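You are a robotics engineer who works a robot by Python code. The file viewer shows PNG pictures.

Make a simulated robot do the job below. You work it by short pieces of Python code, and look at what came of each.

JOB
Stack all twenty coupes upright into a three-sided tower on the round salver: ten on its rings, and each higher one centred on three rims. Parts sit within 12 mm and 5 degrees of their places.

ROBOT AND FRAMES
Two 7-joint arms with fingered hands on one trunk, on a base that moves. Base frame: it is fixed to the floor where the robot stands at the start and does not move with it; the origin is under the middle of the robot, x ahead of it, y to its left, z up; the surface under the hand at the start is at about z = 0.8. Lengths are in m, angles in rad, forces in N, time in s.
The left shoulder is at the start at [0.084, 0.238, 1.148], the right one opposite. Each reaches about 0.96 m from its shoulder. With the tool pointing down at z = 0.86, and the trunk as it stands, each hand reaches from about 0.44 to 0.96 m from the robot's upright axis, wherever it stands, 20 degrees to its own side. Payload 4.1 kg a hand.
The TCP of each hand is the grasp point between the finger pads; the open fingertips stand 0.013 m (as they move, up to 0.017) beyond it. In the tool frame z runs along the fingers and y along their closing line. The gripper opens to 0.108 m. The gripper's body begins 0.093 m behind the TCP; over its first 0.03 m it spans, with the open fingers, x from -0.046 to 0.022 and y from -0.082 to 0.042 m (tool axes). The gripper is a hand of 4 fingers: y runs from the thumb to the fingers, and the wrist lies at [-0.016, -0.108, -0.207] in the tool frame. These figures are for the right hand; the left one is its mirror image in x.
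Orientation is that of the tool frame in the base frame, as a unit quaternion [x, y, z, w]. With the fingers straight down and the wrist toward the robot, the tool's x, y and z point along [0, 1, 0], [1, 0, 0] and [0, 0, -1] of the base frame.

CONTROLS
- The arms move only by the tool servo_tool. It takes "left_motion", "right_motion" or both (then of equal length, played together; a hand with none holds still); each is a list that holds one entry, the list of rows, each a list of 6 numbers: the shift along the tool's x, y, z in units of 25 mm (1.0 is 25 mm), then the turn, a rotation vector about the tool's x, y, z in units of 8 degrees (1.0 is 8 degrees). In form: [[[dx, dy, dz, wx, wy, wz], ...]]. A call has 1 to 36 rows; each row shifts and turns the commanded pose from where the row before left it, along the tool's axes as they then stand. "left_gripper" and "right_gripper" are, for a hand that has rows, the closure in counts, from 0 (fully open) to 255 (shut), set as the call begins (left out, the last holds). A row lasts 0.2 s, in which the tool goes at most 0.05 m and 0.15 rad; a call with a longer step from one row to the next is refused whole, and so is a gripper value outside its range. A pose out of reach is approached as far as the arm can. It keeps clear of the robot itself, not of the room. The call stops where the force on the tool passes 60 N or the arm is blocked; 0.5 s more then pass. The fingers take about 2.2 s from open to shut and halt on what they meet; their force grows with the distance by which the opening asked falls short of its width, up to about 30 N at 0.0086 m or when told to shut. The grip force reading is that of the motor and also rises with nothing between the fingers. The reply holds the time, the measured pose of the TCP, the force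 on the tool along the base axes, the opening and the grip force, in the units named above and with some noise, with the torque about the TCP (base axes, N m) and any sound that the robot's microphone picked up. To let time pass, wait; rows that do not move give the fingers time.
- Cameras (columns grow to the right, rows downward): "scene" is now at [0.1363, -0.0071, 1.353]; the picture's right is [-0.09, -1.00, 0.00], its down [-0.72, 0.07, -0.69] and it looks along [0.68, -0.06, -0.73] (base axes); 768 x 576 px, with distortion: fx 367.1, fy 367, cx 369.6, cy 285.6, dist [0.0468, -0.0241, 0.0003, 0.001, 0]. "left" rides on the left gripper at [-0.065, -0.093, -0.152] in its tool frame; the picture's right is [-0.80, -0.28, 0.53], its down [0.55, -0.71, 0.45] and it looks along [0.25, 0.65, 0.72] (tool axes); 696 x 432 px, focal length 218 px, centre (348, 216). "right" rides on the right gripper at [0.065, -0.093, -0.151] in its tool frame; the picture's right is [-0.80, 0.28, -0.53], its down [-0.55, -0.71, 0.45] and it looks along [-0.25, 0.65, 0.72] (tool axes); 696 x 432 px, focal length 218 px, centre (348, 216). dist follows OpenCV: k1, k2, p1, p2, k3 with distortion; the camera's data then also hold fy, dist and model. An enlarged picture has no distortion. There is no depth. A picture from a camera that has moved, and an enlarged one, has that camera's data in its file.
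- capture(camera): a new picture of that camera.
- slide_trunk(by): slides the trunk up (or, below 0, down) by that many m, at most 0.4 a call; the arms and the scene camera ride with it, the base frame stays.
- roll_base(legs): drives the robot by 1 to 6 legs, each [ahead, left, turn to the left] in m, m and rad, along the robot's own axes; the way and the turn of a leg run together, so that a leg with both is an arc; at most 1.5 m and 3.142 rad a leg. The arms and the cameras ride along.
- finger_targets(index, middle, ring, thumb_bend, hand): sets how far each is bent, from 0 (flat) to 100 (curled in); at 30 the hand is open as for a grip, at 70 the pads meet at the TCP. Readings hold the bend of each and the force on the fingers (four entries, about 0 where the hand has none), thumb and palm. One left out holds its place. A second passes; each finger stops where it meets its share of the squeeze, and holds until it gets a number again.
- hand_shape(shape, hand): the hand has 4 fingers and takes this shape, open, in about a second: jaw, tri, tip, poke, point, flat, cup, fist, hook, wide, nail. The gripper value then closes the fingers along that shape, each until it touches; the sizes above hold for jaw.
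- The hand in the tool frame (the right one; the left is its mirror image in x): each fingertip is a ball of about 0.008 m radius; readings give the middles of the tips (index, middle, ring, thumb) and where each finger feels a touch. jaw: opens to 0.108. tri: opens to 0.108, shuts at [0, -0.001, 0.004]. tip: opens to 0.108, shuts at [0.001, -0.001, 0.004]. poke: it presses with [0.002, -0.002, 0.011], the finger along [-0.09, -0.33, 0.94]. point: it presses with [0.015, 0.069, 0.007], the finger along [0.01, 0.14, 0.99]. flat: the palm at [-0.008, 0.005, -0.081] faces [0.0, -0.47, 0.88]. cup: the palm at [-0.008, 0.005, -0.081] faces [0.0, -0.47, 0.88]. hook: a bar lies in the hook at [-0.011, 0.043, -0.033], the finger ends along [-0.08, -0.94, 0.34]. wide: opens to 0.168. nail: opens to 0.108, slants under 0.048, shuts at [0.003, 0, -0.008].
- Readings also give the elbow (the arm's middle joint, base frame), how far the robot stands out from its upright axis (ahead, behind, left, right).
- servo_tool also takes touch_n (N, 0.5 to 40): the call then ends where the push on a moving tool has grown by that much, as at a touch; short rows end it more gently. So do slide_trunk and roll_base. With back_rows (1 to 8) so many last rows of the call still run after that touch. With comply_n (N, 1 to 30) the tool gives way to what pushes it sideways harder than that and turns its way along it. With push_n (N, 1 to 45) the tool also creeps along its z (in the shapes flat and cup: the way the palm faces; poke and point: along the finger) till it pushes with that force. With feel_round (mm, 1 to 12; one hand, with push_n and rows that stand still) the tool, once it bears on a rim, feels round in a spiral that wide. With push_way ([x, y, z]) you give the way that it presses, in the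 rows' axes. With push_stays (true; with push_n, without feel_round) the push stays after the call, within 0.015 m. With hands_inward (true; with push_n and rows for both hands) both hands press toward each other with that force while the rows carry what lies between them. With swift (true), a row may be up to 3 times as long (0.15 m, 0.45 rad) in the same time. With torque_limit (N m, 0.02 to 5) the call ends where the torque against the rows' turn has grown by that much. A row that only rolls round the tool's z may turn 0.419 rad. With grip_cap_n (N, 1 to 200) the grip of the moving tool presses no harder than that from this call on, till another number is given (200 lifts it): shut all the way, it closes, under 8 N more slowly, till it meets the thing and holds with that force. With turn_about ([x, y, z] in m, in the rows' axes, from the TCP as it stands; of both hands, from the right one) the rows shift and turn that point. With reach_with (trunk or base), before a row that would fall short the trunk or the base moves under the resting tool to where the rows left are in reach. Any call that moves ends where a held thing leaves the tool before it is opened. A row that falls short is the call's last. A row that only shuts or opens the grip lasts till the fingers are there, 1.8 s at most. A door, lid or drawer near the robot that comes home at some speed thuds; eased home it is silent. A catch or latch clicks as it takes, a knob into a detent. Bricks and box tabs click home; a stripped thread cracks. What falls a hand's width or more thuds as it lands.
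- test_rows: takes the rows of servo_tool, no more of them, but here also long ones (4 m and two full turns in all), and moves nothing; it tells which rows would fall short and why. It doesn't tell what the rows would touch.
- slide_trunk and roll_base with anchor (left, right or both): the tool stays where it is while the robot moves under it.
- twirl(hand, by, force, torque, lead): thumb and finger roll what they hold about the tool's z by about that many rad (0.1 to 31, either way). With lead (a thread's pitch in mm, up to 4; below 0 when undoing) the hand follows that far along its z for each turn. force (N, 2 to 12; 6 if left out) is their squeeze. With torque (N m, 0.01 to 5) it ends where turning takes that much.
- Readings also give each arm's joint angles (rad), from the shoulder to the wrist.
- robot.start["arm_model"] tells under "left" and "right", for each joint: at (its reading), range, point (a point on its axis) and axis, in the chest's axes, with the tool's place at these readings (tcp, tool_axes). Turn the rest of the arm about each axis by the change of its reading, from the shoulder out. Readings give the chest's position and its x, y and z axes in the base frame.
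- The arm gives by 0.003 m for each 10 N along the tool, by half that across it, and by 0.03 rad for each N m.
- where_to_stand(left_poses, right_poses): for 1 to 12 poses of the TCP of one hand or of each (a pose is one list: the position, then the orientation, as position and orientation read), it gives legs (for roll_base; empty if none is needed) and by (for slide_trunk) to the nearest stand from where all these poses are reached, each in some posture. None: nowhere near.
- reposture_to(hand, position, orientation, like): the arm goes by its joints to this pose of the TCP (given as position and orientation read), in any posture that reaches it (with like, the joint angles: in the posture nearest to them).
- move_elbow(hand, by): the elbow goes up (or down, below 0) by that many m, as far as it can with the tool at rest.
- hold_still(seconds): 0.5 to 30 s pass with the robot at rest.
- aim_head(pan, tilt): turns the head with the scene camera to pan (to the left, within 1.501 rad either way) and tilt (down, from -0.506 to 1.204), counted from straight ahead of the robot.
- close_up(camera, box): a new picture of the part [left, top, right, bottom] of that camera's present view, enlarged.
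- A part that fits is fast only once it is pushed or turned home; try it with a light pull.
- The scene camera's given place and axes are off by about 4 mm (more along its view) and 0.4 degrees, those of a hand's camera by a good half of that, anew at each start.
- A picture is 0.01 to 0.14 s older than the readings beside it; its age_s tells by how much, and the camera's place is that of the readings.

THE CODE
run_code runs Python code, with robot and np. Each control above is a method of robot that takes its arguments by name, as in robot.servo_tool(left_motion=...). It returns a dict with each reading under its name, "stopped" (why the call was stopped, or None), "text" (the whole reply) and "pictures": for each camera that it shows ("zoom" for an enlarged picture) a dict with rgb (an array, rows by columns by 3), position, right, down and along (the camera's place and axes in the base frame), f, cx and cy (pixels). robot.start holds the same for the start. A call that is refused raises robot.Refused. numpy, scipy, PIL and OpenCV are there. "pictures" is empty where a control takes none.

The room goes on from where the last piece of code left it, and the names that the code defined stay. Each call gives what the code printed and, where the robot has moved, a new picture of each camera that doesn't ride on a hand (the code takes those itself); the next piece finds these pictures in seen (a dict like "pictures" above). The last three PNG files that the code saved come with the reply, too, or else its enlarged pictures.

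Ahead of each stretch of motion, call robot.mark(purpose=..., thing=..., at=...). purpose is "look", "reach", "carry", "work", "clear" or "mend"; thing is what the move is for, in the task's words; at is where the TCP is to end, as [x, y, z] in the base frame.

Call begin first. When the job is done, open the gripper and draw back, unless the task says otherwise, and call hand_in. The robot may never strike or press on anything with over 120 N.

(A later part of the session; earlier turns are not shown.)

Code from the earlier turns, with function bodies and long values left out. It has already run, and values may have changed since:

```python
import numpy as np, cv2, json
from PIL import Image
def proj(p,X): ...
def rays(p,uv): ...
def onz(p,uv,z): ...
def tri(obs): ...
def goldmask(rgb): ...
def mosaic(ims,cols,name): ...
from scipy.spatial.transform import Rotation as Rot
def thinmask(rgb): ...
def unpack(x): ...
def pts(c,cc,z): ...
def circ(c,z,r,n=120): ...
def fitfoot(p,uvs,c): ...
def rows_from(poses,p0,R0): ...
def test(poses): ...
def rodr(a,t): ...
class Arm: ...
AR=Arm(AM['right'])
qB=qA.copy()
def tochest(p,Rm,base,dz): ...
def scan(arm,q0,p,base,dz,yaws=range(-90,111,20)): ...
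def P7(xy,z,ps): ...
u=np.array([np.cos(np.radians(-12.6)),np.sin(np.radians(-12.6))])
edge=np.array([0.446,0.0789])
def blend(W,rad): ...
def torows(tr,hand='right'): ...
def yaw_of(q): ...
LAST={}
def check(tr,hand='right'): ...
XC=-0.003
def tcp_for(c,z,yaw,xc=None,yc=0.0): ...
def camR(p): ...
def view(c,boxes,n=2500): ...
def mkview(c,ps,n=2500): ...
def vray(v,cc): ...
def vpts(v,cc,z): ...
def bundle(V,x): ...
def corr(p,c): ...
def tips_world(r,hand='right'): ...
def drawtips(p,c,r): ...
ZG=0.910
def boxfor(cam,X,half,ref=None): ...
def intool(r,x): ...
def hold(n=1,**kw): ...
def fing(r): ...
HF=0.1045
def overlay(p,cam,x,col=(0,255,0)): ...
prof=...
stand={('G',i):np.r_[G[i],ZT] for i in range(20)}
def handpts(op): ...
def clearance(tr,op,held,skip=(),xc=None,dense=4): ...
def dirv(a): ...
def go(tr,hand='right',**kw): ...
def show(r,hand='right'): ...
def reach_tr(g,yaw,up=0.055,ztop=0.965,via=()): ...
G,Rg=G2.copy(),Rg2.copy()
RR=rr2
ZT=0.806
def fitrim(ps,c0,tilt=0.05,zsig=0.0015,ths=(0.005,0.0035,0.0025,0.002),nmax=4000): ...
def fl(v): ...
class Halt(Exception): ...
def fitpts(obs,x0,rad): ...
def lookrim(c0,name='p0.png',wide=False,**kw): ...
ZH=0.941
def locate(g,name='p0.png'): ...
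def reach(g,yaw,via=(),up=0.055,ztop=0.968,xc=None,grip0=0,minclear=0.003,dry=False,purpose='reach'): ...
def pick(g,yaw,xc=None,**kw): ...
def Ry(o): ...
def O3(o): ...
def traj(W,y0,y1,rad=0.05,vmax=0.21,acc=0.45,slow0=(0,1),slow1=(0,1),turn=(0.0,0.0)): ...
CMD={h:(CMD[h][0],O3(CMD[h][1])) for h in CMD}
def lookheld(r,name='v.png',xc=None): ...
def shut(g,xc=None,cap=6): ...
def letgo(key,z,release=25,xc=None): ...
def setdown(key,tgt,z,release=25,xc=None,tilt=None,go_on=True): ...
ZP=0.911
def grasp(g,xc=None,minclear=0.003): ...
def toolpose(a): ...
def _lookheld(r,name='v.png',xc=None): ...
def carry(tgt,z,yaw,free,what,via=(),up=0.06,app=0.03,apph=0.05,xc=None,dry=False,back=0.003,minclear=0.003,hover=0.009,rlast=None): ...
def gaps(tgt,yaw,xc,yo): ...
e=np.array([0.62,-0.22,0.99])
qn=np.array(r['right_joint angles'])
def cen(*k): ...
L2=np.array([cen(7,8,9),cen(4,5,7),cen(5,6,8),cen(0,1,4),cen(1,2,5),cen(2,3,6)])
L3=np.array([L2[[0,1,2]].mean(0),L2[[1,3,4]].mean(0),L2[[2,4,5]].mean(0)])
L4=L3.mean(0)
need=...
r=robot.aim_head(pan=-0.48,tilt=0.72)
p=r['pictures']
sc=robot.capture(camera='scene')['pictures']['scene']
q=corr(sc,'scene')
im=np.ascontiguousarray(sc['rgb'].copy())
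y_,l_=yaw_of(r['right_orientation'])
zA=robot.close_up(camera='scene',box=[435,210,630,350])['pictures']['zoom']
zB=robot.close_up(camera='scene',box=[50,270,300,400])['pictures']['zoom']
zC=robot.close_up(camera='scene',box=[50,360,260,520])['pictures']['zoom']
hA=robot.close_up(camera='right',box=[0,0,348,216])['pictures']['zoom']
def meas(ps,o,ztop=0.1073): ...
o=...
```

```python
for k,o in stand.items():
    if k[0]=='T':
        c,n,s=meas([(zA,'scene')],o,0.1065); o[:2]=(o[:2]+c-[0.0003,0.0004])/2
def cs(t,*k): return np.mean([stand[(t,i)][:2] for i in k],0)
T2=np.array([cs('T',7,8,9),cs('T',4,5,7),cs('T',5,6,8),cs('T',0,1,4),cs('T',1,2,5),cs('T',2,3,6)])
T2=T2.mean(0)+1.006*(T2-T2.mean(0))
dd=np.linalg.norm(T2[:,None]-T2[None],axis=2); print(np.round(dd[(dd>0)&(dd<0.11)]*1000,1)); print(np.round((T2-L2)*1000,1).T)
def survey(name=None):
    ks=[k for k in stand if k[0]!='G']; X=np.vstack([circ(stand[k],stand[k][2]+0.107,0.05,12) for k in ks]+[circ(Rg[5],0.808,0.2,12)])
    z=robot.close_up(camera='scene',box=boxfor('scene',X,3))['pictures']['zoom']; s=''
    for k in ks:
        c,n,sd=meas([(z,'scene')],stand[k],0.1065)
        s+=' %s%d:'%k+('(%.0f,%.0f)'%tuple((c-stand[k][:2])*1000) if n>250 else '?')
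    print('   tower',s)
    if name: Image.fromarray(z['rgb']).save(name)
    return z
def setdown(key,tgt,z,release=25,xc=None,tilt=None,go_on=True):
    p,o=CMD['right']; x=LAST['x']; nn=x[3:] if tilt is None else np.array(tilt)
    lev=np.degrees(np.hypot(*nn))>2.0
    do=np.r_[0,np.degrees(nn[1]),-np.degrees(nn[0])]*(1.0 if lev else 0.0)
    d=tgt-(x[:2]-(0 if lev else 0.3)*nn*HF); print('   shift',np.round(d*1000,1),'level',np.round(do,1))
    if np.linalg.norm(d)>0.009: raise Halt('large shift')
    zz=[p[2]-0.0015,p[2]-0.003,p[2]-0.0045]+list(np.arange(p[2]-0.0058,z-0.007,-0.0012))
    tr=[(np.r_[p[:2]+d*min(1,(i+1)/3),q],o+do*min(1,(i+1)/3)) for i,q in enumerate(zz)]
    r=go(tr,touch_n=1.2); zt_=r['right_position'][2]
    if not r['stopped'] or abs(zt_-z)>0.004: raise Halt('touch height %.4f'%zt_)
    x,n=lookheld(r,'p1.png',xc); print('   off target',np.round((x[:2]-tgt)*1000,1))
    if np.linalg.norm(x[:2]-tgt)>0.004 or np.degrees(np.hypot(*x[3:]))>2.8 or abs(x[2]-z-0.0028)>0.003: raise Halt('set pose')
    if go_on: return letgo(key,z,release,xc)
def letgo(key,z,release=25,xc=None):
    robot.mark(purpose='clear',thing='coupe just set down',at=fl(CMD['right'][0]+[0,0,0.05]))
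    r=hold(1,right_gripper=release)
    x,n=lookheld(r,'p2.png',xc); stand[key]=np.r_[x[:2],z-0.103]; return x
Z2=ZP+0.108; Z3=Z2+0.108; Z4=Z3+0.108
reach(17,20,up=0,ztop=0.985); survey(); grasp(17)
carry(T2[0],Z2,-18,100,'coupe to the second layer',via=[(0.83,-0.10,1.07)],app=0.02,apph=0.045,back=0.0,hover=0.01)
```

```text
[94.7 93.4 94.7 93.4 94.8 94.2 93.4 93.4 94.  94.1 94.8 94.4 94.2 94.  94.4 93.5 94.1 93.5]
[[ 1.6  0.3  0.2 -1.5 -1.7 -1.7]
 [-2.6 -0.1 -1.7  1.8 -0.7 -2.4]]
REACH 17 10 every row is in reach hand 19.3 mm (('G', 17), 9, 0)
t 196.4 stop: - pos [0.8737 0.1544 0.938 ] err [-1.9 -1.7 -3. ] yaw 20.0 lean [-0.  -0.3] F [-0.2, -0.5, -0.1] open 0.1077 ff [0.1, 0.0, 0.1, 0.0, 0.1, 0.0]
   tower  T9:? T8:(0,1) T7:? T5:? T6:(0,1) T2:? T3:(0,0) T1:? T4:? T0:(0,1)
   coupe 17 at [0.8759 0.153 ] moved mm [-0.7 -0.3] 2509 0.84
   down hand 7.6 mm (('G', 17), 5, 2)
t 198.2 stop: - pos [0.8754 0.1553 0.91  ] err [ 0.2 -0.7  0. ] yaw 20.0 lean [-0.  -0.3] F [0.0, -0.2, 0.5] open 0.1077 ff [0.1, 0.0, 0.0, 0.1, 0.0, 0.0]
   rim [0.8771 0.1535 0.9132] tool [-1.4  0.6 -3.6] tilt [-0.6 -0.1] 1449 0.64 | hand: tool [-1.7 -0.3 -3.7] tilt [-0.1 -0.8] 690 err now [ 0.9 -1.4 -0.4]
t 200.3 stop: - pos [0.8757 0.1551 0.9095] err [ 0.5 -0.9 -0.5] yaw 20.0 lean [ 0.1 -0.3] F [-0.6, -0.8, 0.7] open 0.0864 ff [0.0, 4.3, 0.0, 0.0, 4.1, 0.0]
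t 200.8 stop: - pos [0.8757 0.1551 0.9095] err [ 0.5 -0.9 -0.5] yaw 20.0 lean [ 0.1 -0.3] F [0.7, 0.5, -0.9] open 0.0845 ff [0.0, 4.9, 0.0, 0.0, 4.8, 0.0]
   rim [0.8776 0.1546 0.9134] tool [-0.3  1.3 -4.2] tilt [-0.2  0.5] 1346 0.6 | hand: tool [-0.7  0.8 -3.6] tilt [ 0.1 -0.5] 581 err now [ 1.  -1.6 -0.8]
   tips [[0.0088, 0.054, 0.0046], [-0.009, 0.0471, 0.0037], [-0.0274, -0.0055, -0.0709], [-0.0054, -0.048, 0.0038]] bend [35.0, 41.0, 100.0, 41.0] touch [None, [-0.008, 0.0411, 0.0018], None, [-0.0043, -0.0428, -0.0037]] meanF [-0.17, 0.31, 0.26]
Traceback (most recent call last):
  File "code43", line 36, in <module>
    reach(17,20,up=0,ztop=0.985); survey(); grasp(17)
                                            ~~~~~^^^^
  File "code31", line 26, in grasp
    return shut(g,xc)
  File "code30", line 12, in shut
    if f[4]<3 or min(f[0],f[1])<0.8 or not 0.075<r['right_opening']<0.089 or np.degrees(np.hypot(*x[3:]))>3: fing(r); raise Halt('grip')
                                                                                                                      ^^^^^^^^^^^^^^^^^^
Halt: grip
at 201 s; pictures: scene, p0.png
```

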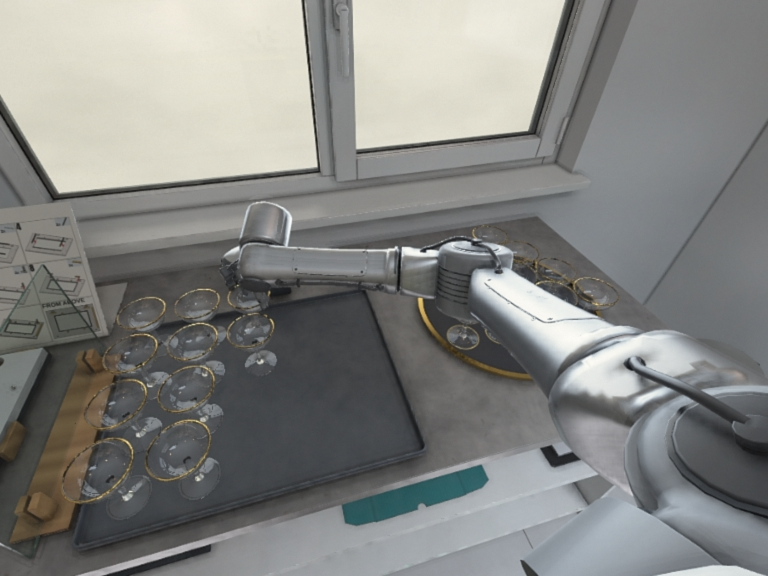

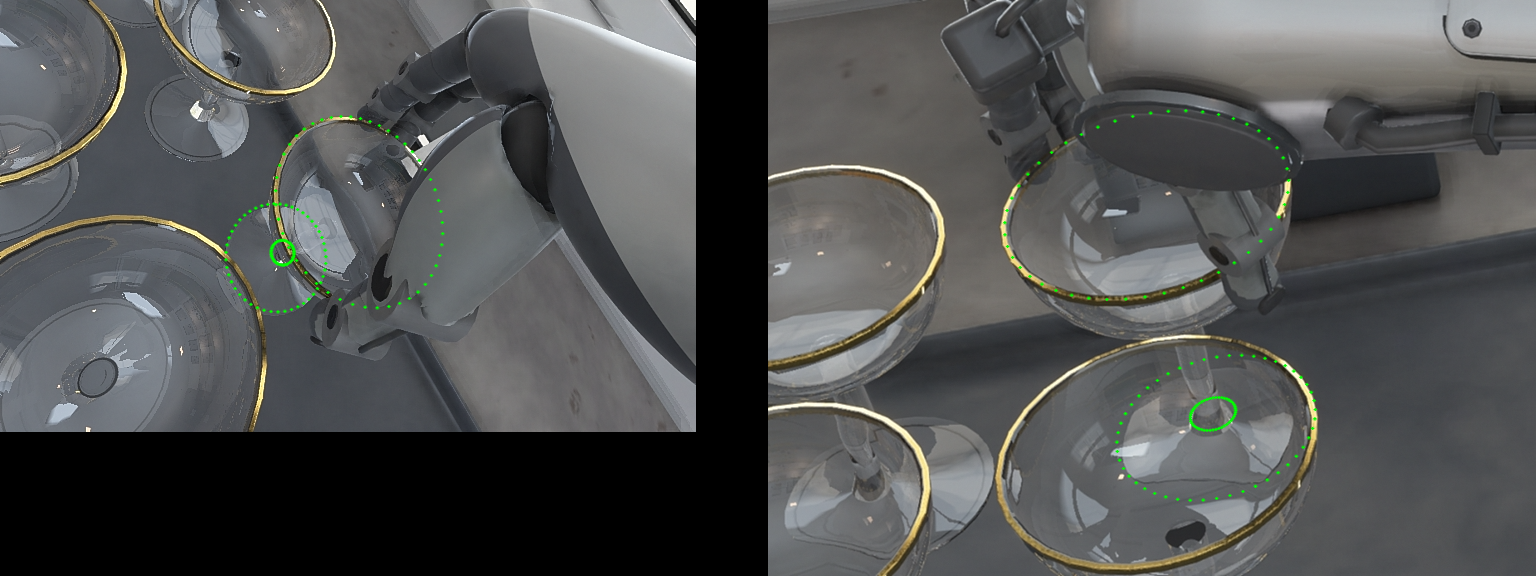

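```python
robot.mark(purpose='mend',thing='index finger onto the bowl',at=fl(CMD['right'][0]))
r=robot.finger_targets(index=46,hand='right'); show(r); fing(r); print(r['right_gripper_force'],r['right_shape'])
x,n=lookheld(r,'p0.png')
```

```text
t 201.8 stop: - pos [0.8757 0.1552 0.9098] err [ 0.5 -0.8 -0.2] yaw 20.0 lean [ 0.1 -0.3] F [0.7, 0.2, -0.5] open 0.0855 ff [0.0, 4.8, 0.0, 0.0, 4.7, 0.0]
   tips [[0.01, 0.0526, 0.0042], [-0.0092, 0.0478, 0.0041], [-0.0273, -0.004, -0.0708], [-0.0054, -0.048, 0.0038]] bend [37.0, 40.0, 100.0, 41.0] touch [None, [-0.0087, 0.0432, 0.004], None, [-0.0042, -0.0431, -0.0034]] meanF [-0.12, -0.1, -0.18]
4.7 fingers
   rim [0.8775 0.1547 0.9136] tool [-0.2  1.2 -4.3] tilt [0.  0.3] 1414 0.62 | hand: tool [-0.7  0.9 -3.6] tilt [ 0.2 -0.5] 670 err now [ 1.  -1.5 -0.6]
at 202 s; pictures: scene, p0.png
```

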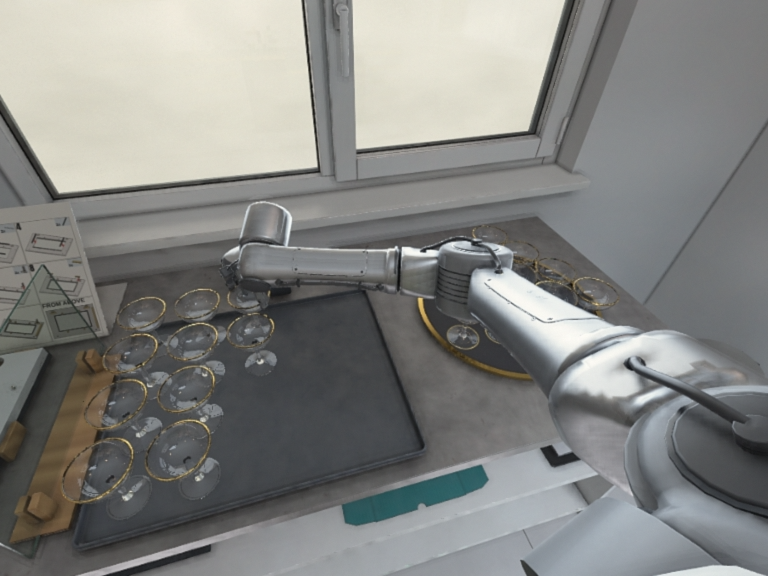

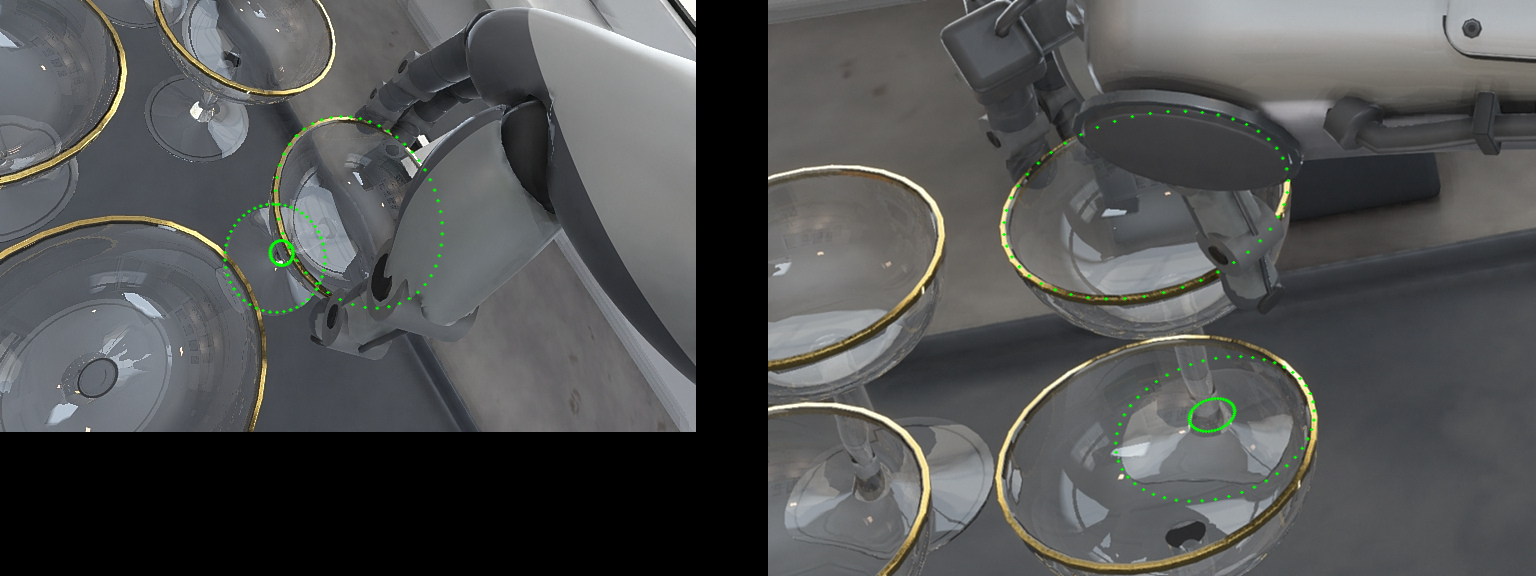

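```python
robot.mark(purpose='mend',thing='grip the coupe anew',at=fl(CMD['right'][0]))
r=robot.hand_shape(shape='tri',hand='right'); show(r); fing(r)
x,n=lookheld(r,'p1.png')
if np.abs(LAST['off']).max()<0.004:
    r=hold(2,right_gripper=255,grip_cap_n=6); fing(r)
    x,n=lookheld(r,'p0.png')
```

```text
t 202.7 stop: - pos [0.8756 0.1551 0.9099] err [ 0.4 -0.9 -0.1] yaw 20.0 lean [ 0.1 -0.3] F [-0.5, 0.2, 0.3] open 0.0896 ff [0.0, 0.0, 0.1, 0.0, 0.0, 0.1]
   tips [[0.01, 0.0537, 0.0045], [-0.0086, 0.0507, 0.0048], [-0.0273, -0.004, -0.0708], [-0.0062, -0.0513, 0.0022]] bend [35.0, 38.0, 100.0, 39.0] touch None meanF None
   rim [0.8761 0.1537 0.9133] tool [-0.6 -0.4 -3.7] tilt [-0.5 -0.2] 1440 0.62 | hand: tool [-1.  -1.2 -3.7] tilt [-0.2 -0.8] 650 err now [ 1.1 -1.6 -0.4]
t 205.2 stop: - pos [0.8756 0.155  0.9101] err [ 0.4 -1.   0.1] yaw 19.9 lean [-0.1 -0.3] F [-0.2, 0.5, 0.5] open 0.0825 ff [3.0, 2.6, 0.0, 0.0, 5.9, 0.0]
   tips [[0.0097, 0.0367, 0.0034], [-0.0091, 0.0387, 0.0031], [-0.0269, -0.0073, -0.0628], [-0.0072, -0.059, 0.0026]] bend [48.0, 47.0, 97.0, 30.0] touch [[0.0079, 0.0322, 0.0034], [-0.0082, 0.0336, 0.0023], None, [-0.0045, -0.0508, -0.0026]] meanF [0.03, 0.1, 0.23]
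   rim [0.8686 0.1513 0.9141] tool [-0.3 -8.1 -4.3] tilt [-1.1  0.6] 1708 0.65 | hand: tool [-0.5 -8.8 -3.9] tilt [-0.3 -0.7] 790 err now [ 1.  -1.7 -0.3]
at 205 s; pictures: scene, p1.png, p0.png
```

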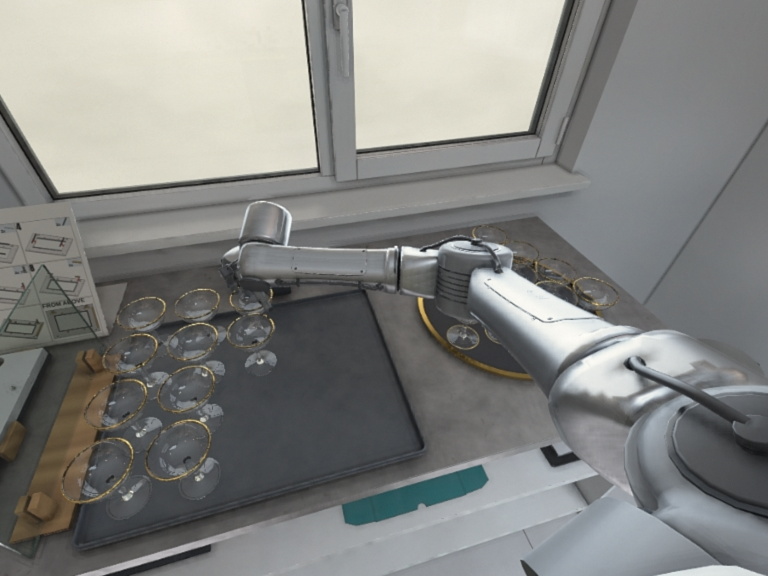

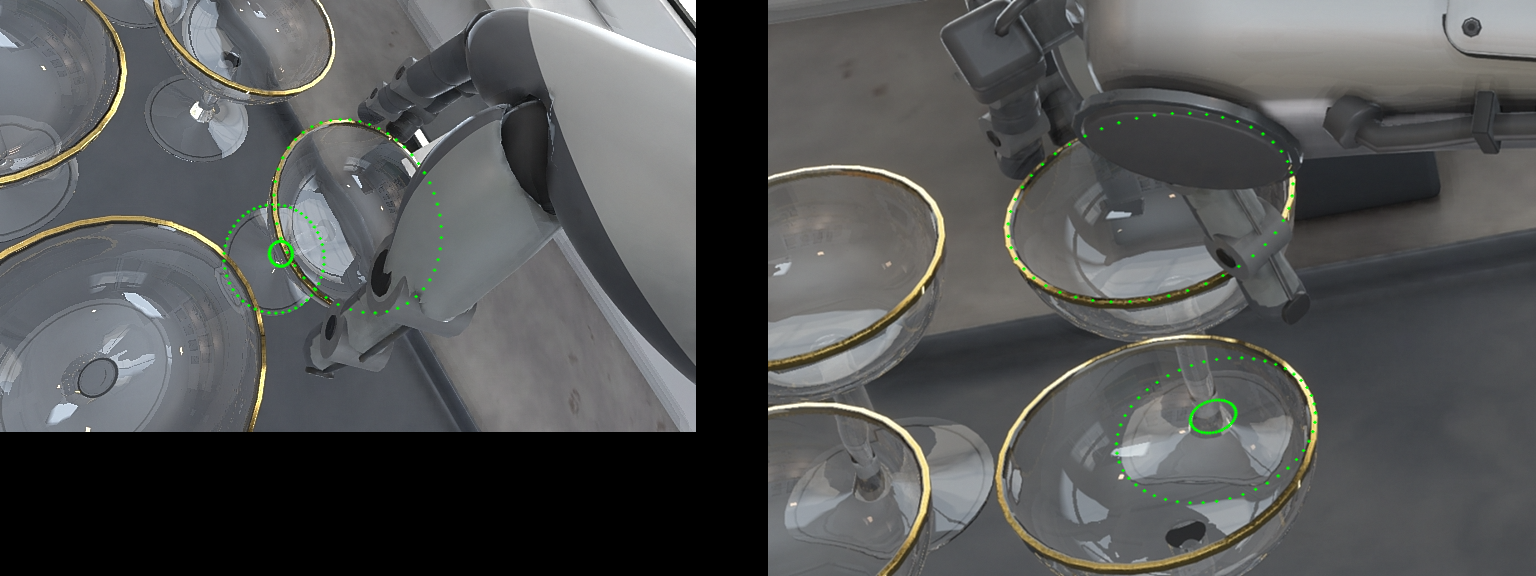

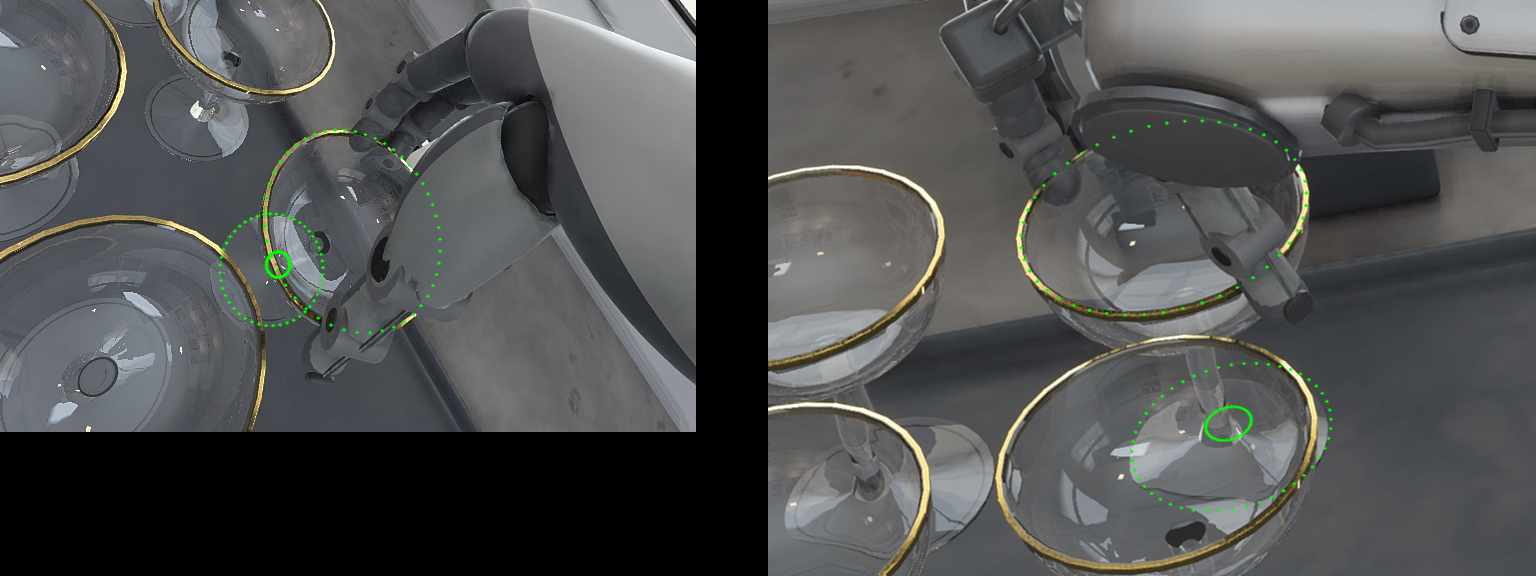

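```python
def offv(xc):
    if xc is None: return np.array([XC,0.0])
    return np.array([xc,0.0]) if np.isscalar(xc) else np.array(xc,float)
def tcp_for(c,z,yaw,xc=None):
    M=Ry(yaw); o=offv(xc); return np.r_[c[0],c[1],z]-M[:,0]*o[0]-M[:,1]*o[1]
def _lookheld(r,name='v.png',xc=None):
    a=robot.close_up(camera='right',box=[200,150,480,380])['pictures']['zoom']; r=toolpose(a)
    LAST['now']=r
    M=Rot.from_quat(r['right_orientation']).as_matrix(); c0=np.array(r['right_position'])+M@np.r_[offv(xc),-0.0035]
    X=np.vstack([circ(c0,c0[2]+0.02,0.06),circ(c0,c0[2]-0.11,0.05)]); ps=[(a,'right')]
    bx=boxfor('scene',X,4)
    if bx[2]-bx[0]>30 and bx[3]-bx[1]>30: ps.append((robot.close_up(camera='scene',box=bx)['pictures']['zoom'],'scene'))
    xh,nh,sh=fitrim(ps[:1],c0,tilt=0.03,zsig=0.001); x,n,s=fitrim(ps,c0)
    LAST['off']=intool(r,x)[:2]-offv(xc); LAST['ps']=ps
    print('   rim',x[:3],'tool',np.round(intool(r,x)*1000,1),'tilt',np.round(np.degrees(x[3:]),1),n,round(s,2),'| hand: tool',np.round(intool(r,xh)*1000,1),'tilt',np.round(np.degrees(xh[3:]),1),nh,'err now',np.round((np.array(r['right_position'])-CMD['right'][0])*1000,1))
    if name: mosaic([overlay(p,c,x) for p,c in ps],2,name)
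    return x,n
def clearance(tr,op,held,skip=(),xc=None,dense=4):
    P=[CMD['right']]+list(tr); best=(9,None); bestg=(9,None); ov=np.r_[offv(xc),0]
    hp=handpts(op); HP=np.array([h[0] for h in hp]); HR=np.array([h[1] for h in hp])
    if held: HP[:6,1]+=ov[1]
    for i in range(len(P)-1):
        for t in np.arange(1,dense+1)/dense:
            p=P[i][0]*(1-t)+P[i+1][0]*t; M=Ry(O3(P[i][1])*(1-t)+O3(P[i+1][1])*t); W=p+HP@M.T; f=p+M@ov; f[2]=p[2]-(ZG-ZT)
            for k,o in stand.items():
                if k in skip or np.linalg.norm(o[:2]-p[:2])>0.25: continue
                d=np.linalg.norm(W[:,:2]-o[:2],axis=1)
                c=(np.hypot(np.maximum(0,d[:,None]-prof[None,:,0]),W[:,2:3]-o[2]-prof[None,:,1]).min(1)-HR)
                if c.min()<best[0]: best=(c.min(),k,i,int(c.argmin()))
                if held:
                    d=np.linalg.norm(f[:2]-o[:2])
                    c=np.hypot(np.maximum(0,d-prof[:,None,0]-prof[None,:,0]),f[2]+prof[:,None,1]-o[2]-prof[None,:,1]).min()
                    if c<bestg[0]: bestg=(c,k,i)
    return 'hand %.1f mm %s'%(best[0]*1000,best[1:])+(' | glass %.1f mm %s'%(bestg[0]*1000,bestg[1:]) if held else ''),best[0],bestg[0]
XO=(-0.0005,-0.0085)
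p=CMD['right'][0]
tr=carry(T2[0],Z2,-18,100,'',via=[(0.84,-0.10,1.07)],app=0.02,apph=0.045,back=0.0,hover=0.01,xc=XO,dry=True)
```

```text
CARRY 23 every row is in reach hand 15.5 mm (('G', 12), 0, 2) | glass 8.4 mm (('G', 12), 0)
   on the way: hand 15.5 mm (('G', 12), 0, 2) | glass 8.4 mm (('G', 12), 0)
at 205 s; pictures: scene
```

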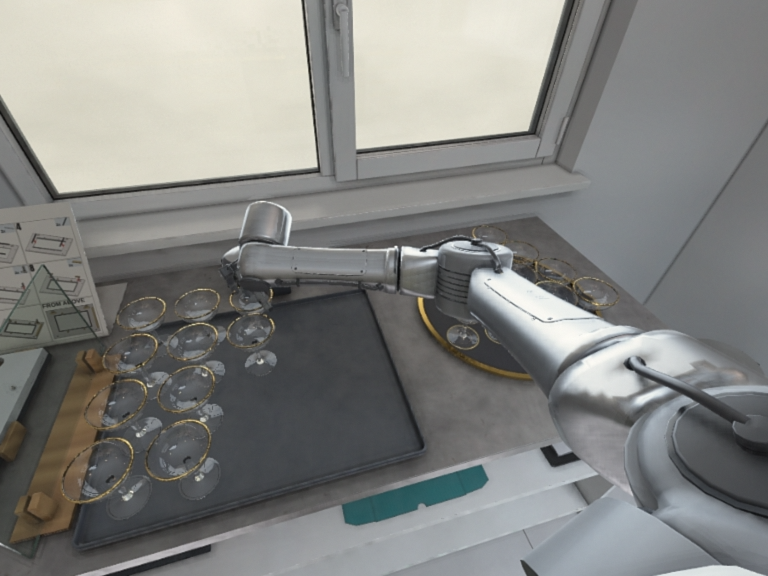

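```python
def carry(tgt,z,yaw,free,what,via=(),up=0.06,app=0.03,apph=0.05,xc=None,dry=False,back=0.003,minclear=0.003,hover=0.009,rlast=None,way=0.0125):
    p,y0=CMD['right']; fv=np.r_[dirv(free),0]
    e=tcp_for(tgt,z+hover,yaw,xc)+back*fv
    W=[p,p+[0,0,up]]+[np.array(v) for v in via]+[e+app*fv+[0,0,apph],e]
    tr=traj(W,y0,yaw,rad=[up-0.02]+[0.12]*len(via)+[rlast or np.hypot(app,apph)-0.02],vmax=0.2,slow0=(0.01,0.05),slow1=(0.018,0.04),turn=(0.04,0.04))
    c=check(tr); cl=clearance(tr,0.084,True,xc=xc); print('CARRY',len(tr),c,cl[0])
    far=[t for t in tr if np.linalg.norm(t[0]-e)>0.045]
    cf=clearance(far,0.084,True,xc=xc); print('   on the way:',cf[0])
    if dry: return tr
    if not c.startswith('every') or min(cl[1:])<minclear or min(cf[1:])<way: raise Halt('carry path')
    robot.mark(purpose='carry',thing=what,at=fl(tcp_for(tgt,z,yaw,xc)))
    r=go(tr)
    if r['stopped'] or r['right_finger forces'][4]<3: raise Halt('carry')
    x,n=lookheld(r,'p1.png',xc); LAST['x']=x
    if n<300 or np.degrees(np.hypot(*x[3:]))>3 or np.abs(LAST['off']).max()>0.004: raise Halt('held pose')
    return r
r=carry(T2[0],Z2,-18,100,'coupe to the second layer',via=[(0.84,-0.10,1.07)],app=0.02,apph=0.045,back=0.0,hover=0.01,xc=XO,way=0.008); fing(r)
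z=survey('v.png')
```

```text
CARRY 23 every row is in reach hand 15.5 mm (('G', 12), 0, 2) | glass 8.4 mm (('G', 12), 0)
   on the way: hand 15.5 mm (('G', 12), 0, 2) | glass 8.4 mm (('G', 12), 0)
t 211.1 stop: - pos [ 0.7705 -0.4491  1.0293] err [-0.1  0.3  0.3] yaw -18.0 lean [ 0.2 -0.1] F [0.1, 0.0, -1.6] open 0.0799 ff [2.5, 1.7, 0.1, 0.1, 4.4, 0.1]
   rim [ 0.7612 -0.4474  1.0321] tool [-0.2 -9.  -3.1] tilt [-0.3 -1.1] 1564 0.72 | hand: tool [-0.2 -9.1 -3.8] tilt [-0.9 -0.6] 436 err now [-0.8 -0.6  0. ]
   tips [[0.0097, 0.0367, 0.0034], [-0.0089, 0.0375, 0.0037], [-0.0273, -0.0044, -0.0705], [-0.0064, -0.0585, 0.0024]] bend [48.0, 47.0, 100.0, 33.0] touch [[0.009, 0.0318, 0.0029], [-0.0077, 0.033, 0.0031], None, [-0.0047, -0.0522, -0.0024]] meanF None
   tower  T9:(1,0) T8:(0,0) T7:(0,0) T5:(1,0) T6:(0,1) T2:(-0,1) T3:(0,0) T1:(-0,1) T4:(0,-0) T0:(0,0)
at 211 s; pictures: scene, p1.png, v.png
```

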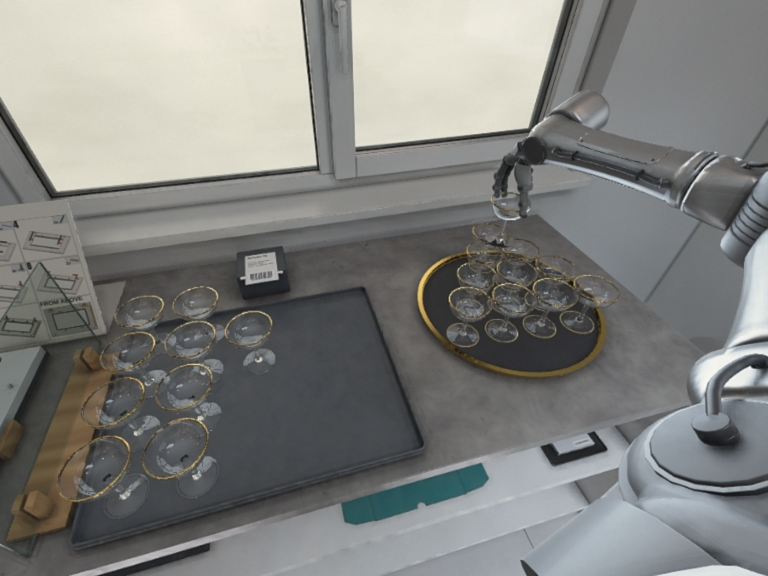

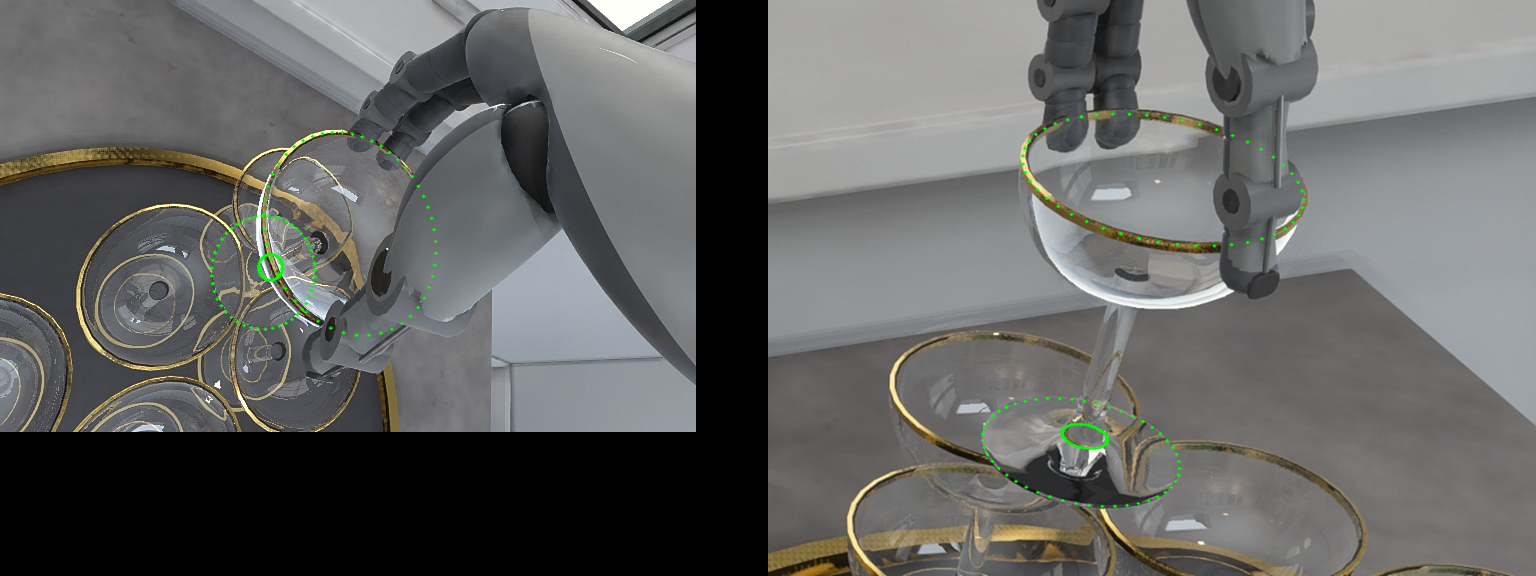

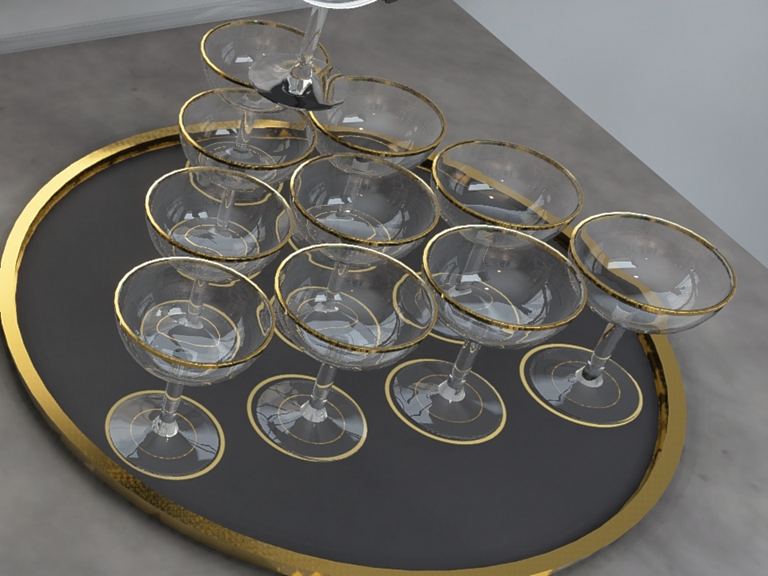

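```python
setdown(('U',0),T2[0],Z2,release=0,xc=XO); fing(LAST['r'])
print(np.round((stand[('U',0)][:2]-T2[0])*1000,1)); z=survey('v.png')
```

```text
shift [0.8 0.1] level [ 0. -0.  0.]
t 213.5 stop: stopped in row 9 (right hand): the force on the tool changed by as muc pos [ 0.7705 -0.4501  1.0213] err [-0.9 -0.8  0. ] yaw -18.0 lean [ 0.1 -0.1] F [-0.6, 0.4, -0.5] open 0.0811 ff [3.0, 2.4, 0.0, 0.0, 5.2, 0.0]
   rim [ 0.7615 -0.4485  1.0225] tool [ 0.2 -8.2 -1.2] tilt [-0.6 -0.2] 1258 0.81 | hand: tool [ -0.1 -10.   -3.8] tilt [-1.1 -0.5] 394 err now [-2.2 -2.   0. ]
   off target [-0.8 -1.3]
t 218.6 stop: - pos [ 0.7705 -0.4501  1.0214] err [-0.9 -0.8  0.1] yaw -18.0 lean [ 0.1 -0.1] F [0.2, -0.5, -1.2] open 0.1027 ff [0.1, 0.0, 0.1, 0.0, 0.0, 0.0]
   rim [ 0.7634 -0.4473  1.0217] tool [ 1.9 -6.9 -0.3] tilt [0.7 0. ] 1388 0.78 | hand: tool [ 1.7 -8.8 -3.5] tilt [ 0.1 -0.2] 432 err now [-2.1 -2.   0.2]
   tips [[0.009, 0.0609, 0.0039], [-0.0089, 0.0615, 0.0038], [-0.0267, -0.0073, -0.0602], [-0.0074, -0.0612, 0.0021]] bend [31.0, 30.0, 95.0, 33.0] touch None meanF [0.05, -0.03, -0.13]
[ 1.  -0.1]
   tower  T9:? T8:(-0,0) T7:(0,0) T5:(1,0) T6:(0,1) T2:(-0,1) T3:(0,0) T1:(-0,0) T4:(0,-0) T0:(0,0) U0:(-1,1)
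at 219 s; pictures: scene, p1.png, p2.png, v.png
```

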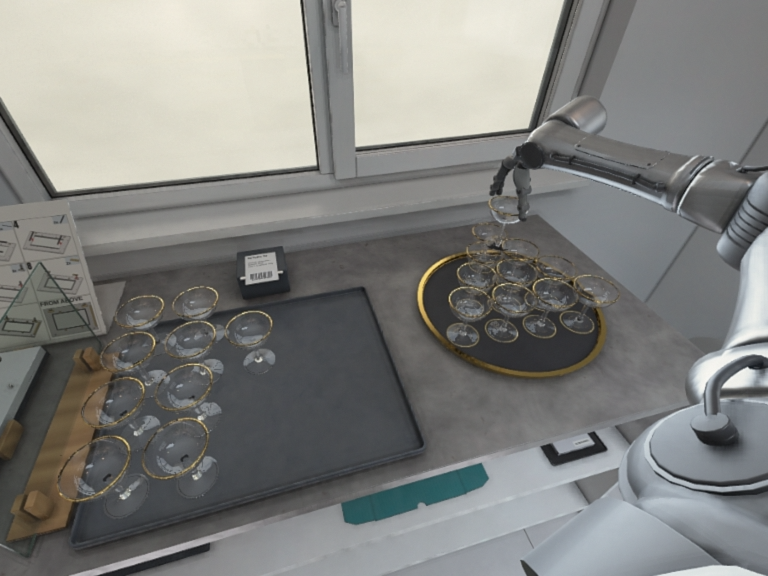

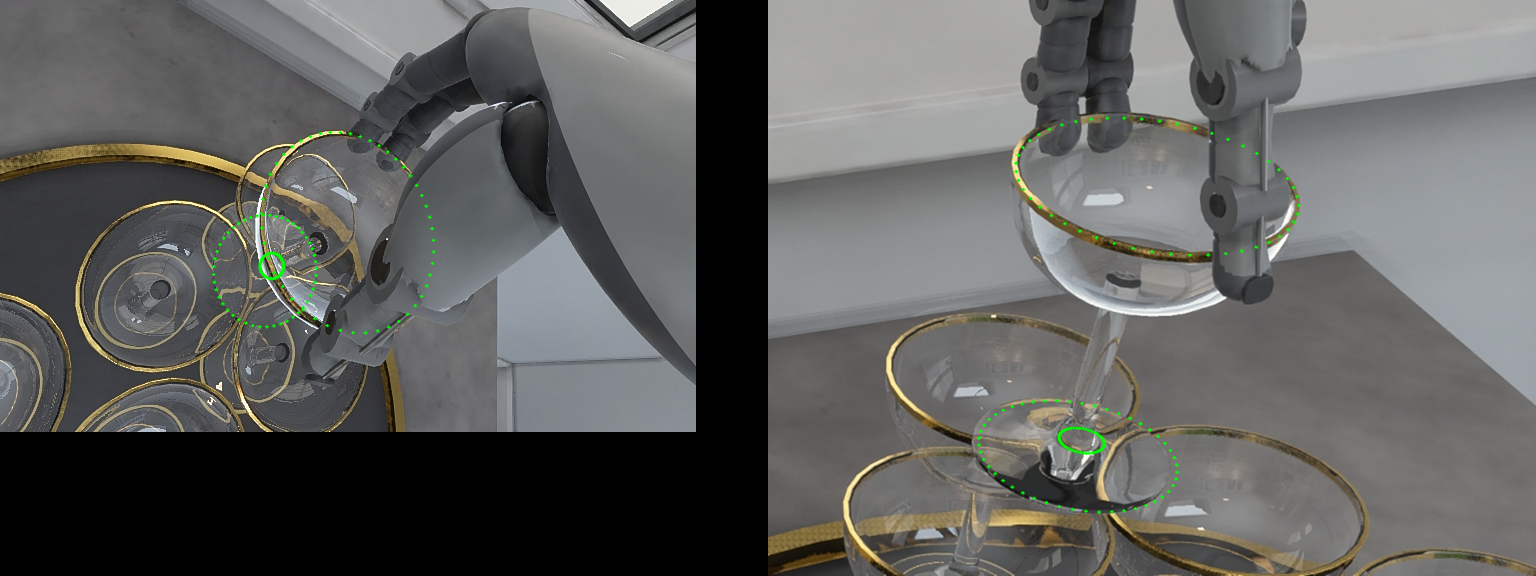

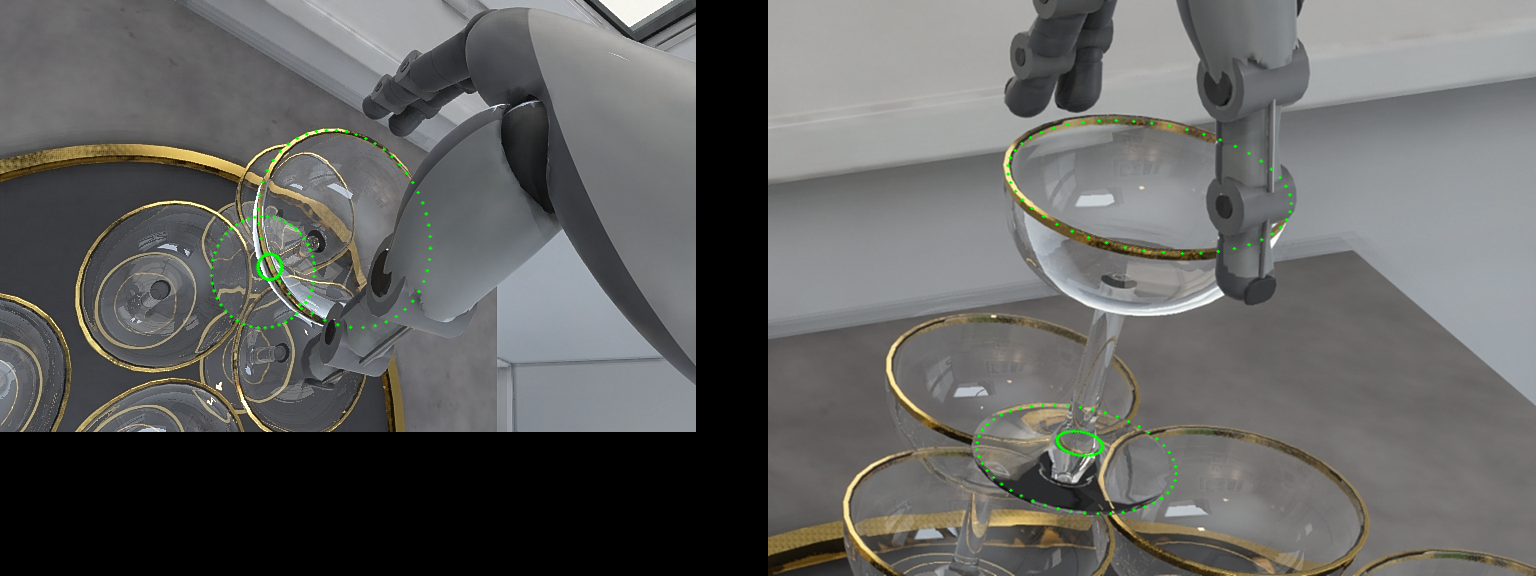

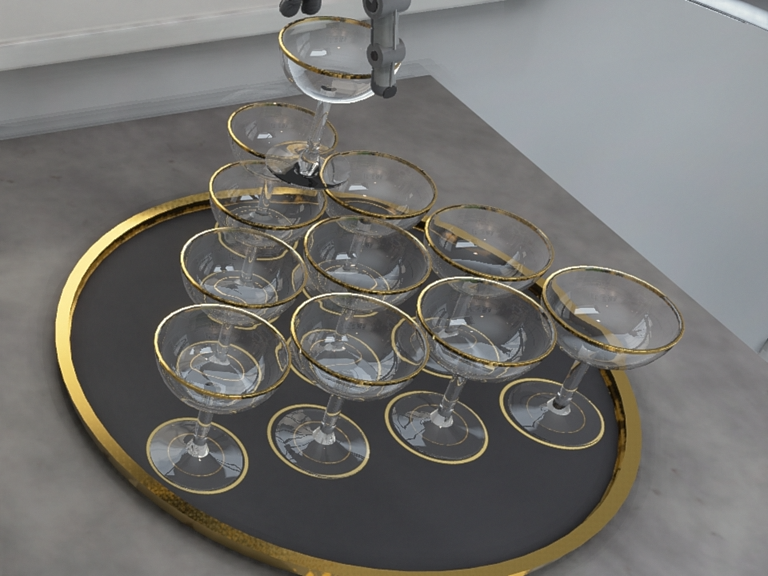

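```python
def reach(g,yaw,via=(),up=0.055,ztop=0.968,xc=None,grip0=0,minclear=0.003,dry=False,purpose='reach',side=None):
    p,y0=CMD['right']; e=tcp_for(G[g],ZH,yaw,xc); W=[p]; rad=[]; s0=0.012 if up else 0
    if side is not None:
        p=p+Ry(y0)@np.r_[side,0]; W.append(p+[0,0,0.002]); rad.append(0.004); s0=0.018
    W+=([p+[0,0,up]] if up else [])+[np.array(v) for v in via]+[np.r_[e[:2],ztop],e]
    tr=traj(W,y0,yaw,rad=rad+([up-0.022] if up else [])+[0.12]*len(via)+[0.06],slow0=(s0,0.06 if side is None else 0.03),turn=(0.035 if up else 0,0.005))
    c=check(tr); cl=clearance(tr,0.105,False); cf=clearance(tr[3:],0.105,False) if side is None else cl; print('REACH',g,len(tr),c,cl[0])
    if dry: return tr
    if not c.startswith('every') or cl[1]<minclear: raise Halt('reach path')
    robot.mark(purpose=purpose,thing='next coupe on the tray',at=fl(tcp_for(G[g],ZG,yaw,xc)))
    r=go(tr,right_gripper=grip0)
    if r['stopped']: raise Halt('stopped')
    return r
Z2=1.020; Z3=Z2+0.1085; Z4=Z3+0.1085
stand[('U',0)][:2]=(stand[('U',0)][:2]+T2[0])/2
reach(12,22,via=[(0.765,-0.28,1.075)],side=(0.002,-0.007),minclear=-0.002,ztop=0.975); survey(); grasp(12)
carry(T2[2],Z2,-42,160,'coupe to the second layer',via=[(0.715,-0.10,1.07)],app=0.025,apph=0.045,back=0.002,hover=0.01)
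survey()
setdown(('U',2),T2[2],Z2); z=survey('v.png')
```

```text
REACH 12 23 every row is in reach hand 0.3 mm (('U', 0), 0, 2)
t 224.2 stop: - pos [0.7731 0.1787 0.9378] err [ 1.1 -0.8 -3.2] yaw 21.9 lean [ 0.2 -0.1] F [0.6, -0.3, -0.4] open 0.1027 ff [0.0, 0.1, 0.1, 0.1, 0.0, 0.1]
   tower  T9:? T8:? T7:? T5:? T6:? T2:? T3:(0,1) T1:? T4:? T0:(0,1) U0:(0,2)
   coupe 12 at [0.7736 0.1764] moved mm [ 0.6 -0.3] 4037 0.78
   down hand 7.6 mm (('G', 12), 5, 2)
t 226.0 stop: - pos [0.7737 0.1775 0.9076] err [ 1.5 -1.9 -2.4] yaw 21.9 lean [ 0.2 -0.1] F [-0.4, 0.4, -0.4] open 0.1027 ff [0.1, 0.0, 0.1, 0.0, 0.1, 0.0]
   rim [0.7749 0.177  0.9117] tool [-0.2  1.4 -3.3] tilt [-0.8 -0.9] 1856 0.7 | hand: tool [-0.7  0.2 -3.9] tilt [-0.6 -1.4] 836 err now [ 1.4 -2.8 -1.6]
t 227.7 stop: - pos [0.7736 0.1777 0.9077] err [ 1.4 -1.7 -2.3] yaw 21.9 lean [ 0.2 -0.1] F [-0.3, -1.2, -0.5] open 0.0806 ff [2.6, 2.7, 0.0, 0.1, 5.1, 0.0]
   rim [0.7768 0.1782 0.9115] tool [ 0.   3.7 -3. ] tilt [-0.8 -0.4] 1790 0.67 | hand: tool [-0.4  2.3 -3.7] tilt [-0.5 -1. ] 770 err now [ 1.2 -2.6 -1.5]
CARRY 24 every row is in reach hand 9.9 mm (('U', 0), 23, 0) | glass 7.4 mm (('U', 0), 23)
   on the way: hand 21.4 mm (('G', 13), 0, 3) | glass 17.2 mm (('G', 13), 0)
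t 233.8 stop: - pos [ 0.6709 -0.4606  1.0304] err [0.3 0.2 0.4] yaw -42.1 lean [ 0.2 -0.2] F [0.2, 1.0, -1.3] open 0.0772 ff [2.9, 2.9, 0.1, 0.0, 5.6, 0.1]
   rim [ 0.6714 -0.4623  1.0345] tool [-0.4  1.  -4.9] tilt [-1.  -1.9] 938 0.81 | hand: tool [-0.1  2.1 -3.8] tilt [-1.7 -1.6] 303 err now [ 0.3 -0.7 -0.4]
   tower  T9:? T8:? T7:(0,1) T5:(0,1) T6:(0,1) T2:(-0,1) T3:(0,0) T1:(-0,1) T4:(0,0) T0:(0,0) U0:(0,2)
   shift [-1.7 -1.9] level [ 0. -0.  0.]
t 236.4 stop: stopped in row 11 (right hand): the force on the tool changed by as mu pos [ 0.6712 -0.4638  1.0181] err [ 2.3 -1.1  0. ] yaw -42.1 lean [ 0.2 -0.2] F [-0.1, 0.2, -0.4] open 0.0772 ff [2.9, 2.9, 0.1, 0.1, 5.6, 0.0]
   rim [ 0.6694 -0.4638  1.0221] tool [-0.5  0.9 -4.6] tilt [-0.8 -1.8] 809 0.8 | hand: tool [ 0.2  2.2 -3.7] tilt [-1.8 -1.7] 296 err now [ 0.1 -0.2 -0.6]
   off target [-1.  -0.1]
t 237.8 stop: - pos [ 0.6712 -0.4638  1.0182] err [ 2.3 -1.1  0.1] yaw -42.1 lean [ 0.2 -0.2] F [-1.0, 0.0, -0.3] open 0.0977 ff [0.0, 0.0, 0.0, 0.1, 0.0, 0.1]
   rim [ 0.6704 -0.4621  1.0219] tool [ 1.5  0.5 -4.2] tilt [ 0.3 -0.9] 932 0.77 | hand: tool [ 2.   1.4 -3.6] tilt [-1.  -0.6] 326 err now [ 0.  -0.2 -0.5]
   tower  T9:? T8:(0,0) T7:(0,1) T5:(1,0) T6:(-0,0) T2:(0,1) T3:(0,0) T1:(-0,0) T4:(0,-0) T0:(0,0) U0:(0,1) U2:(-2,2)
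at 238 s; pictures: scene, p1.png, p2.png, v.png
```

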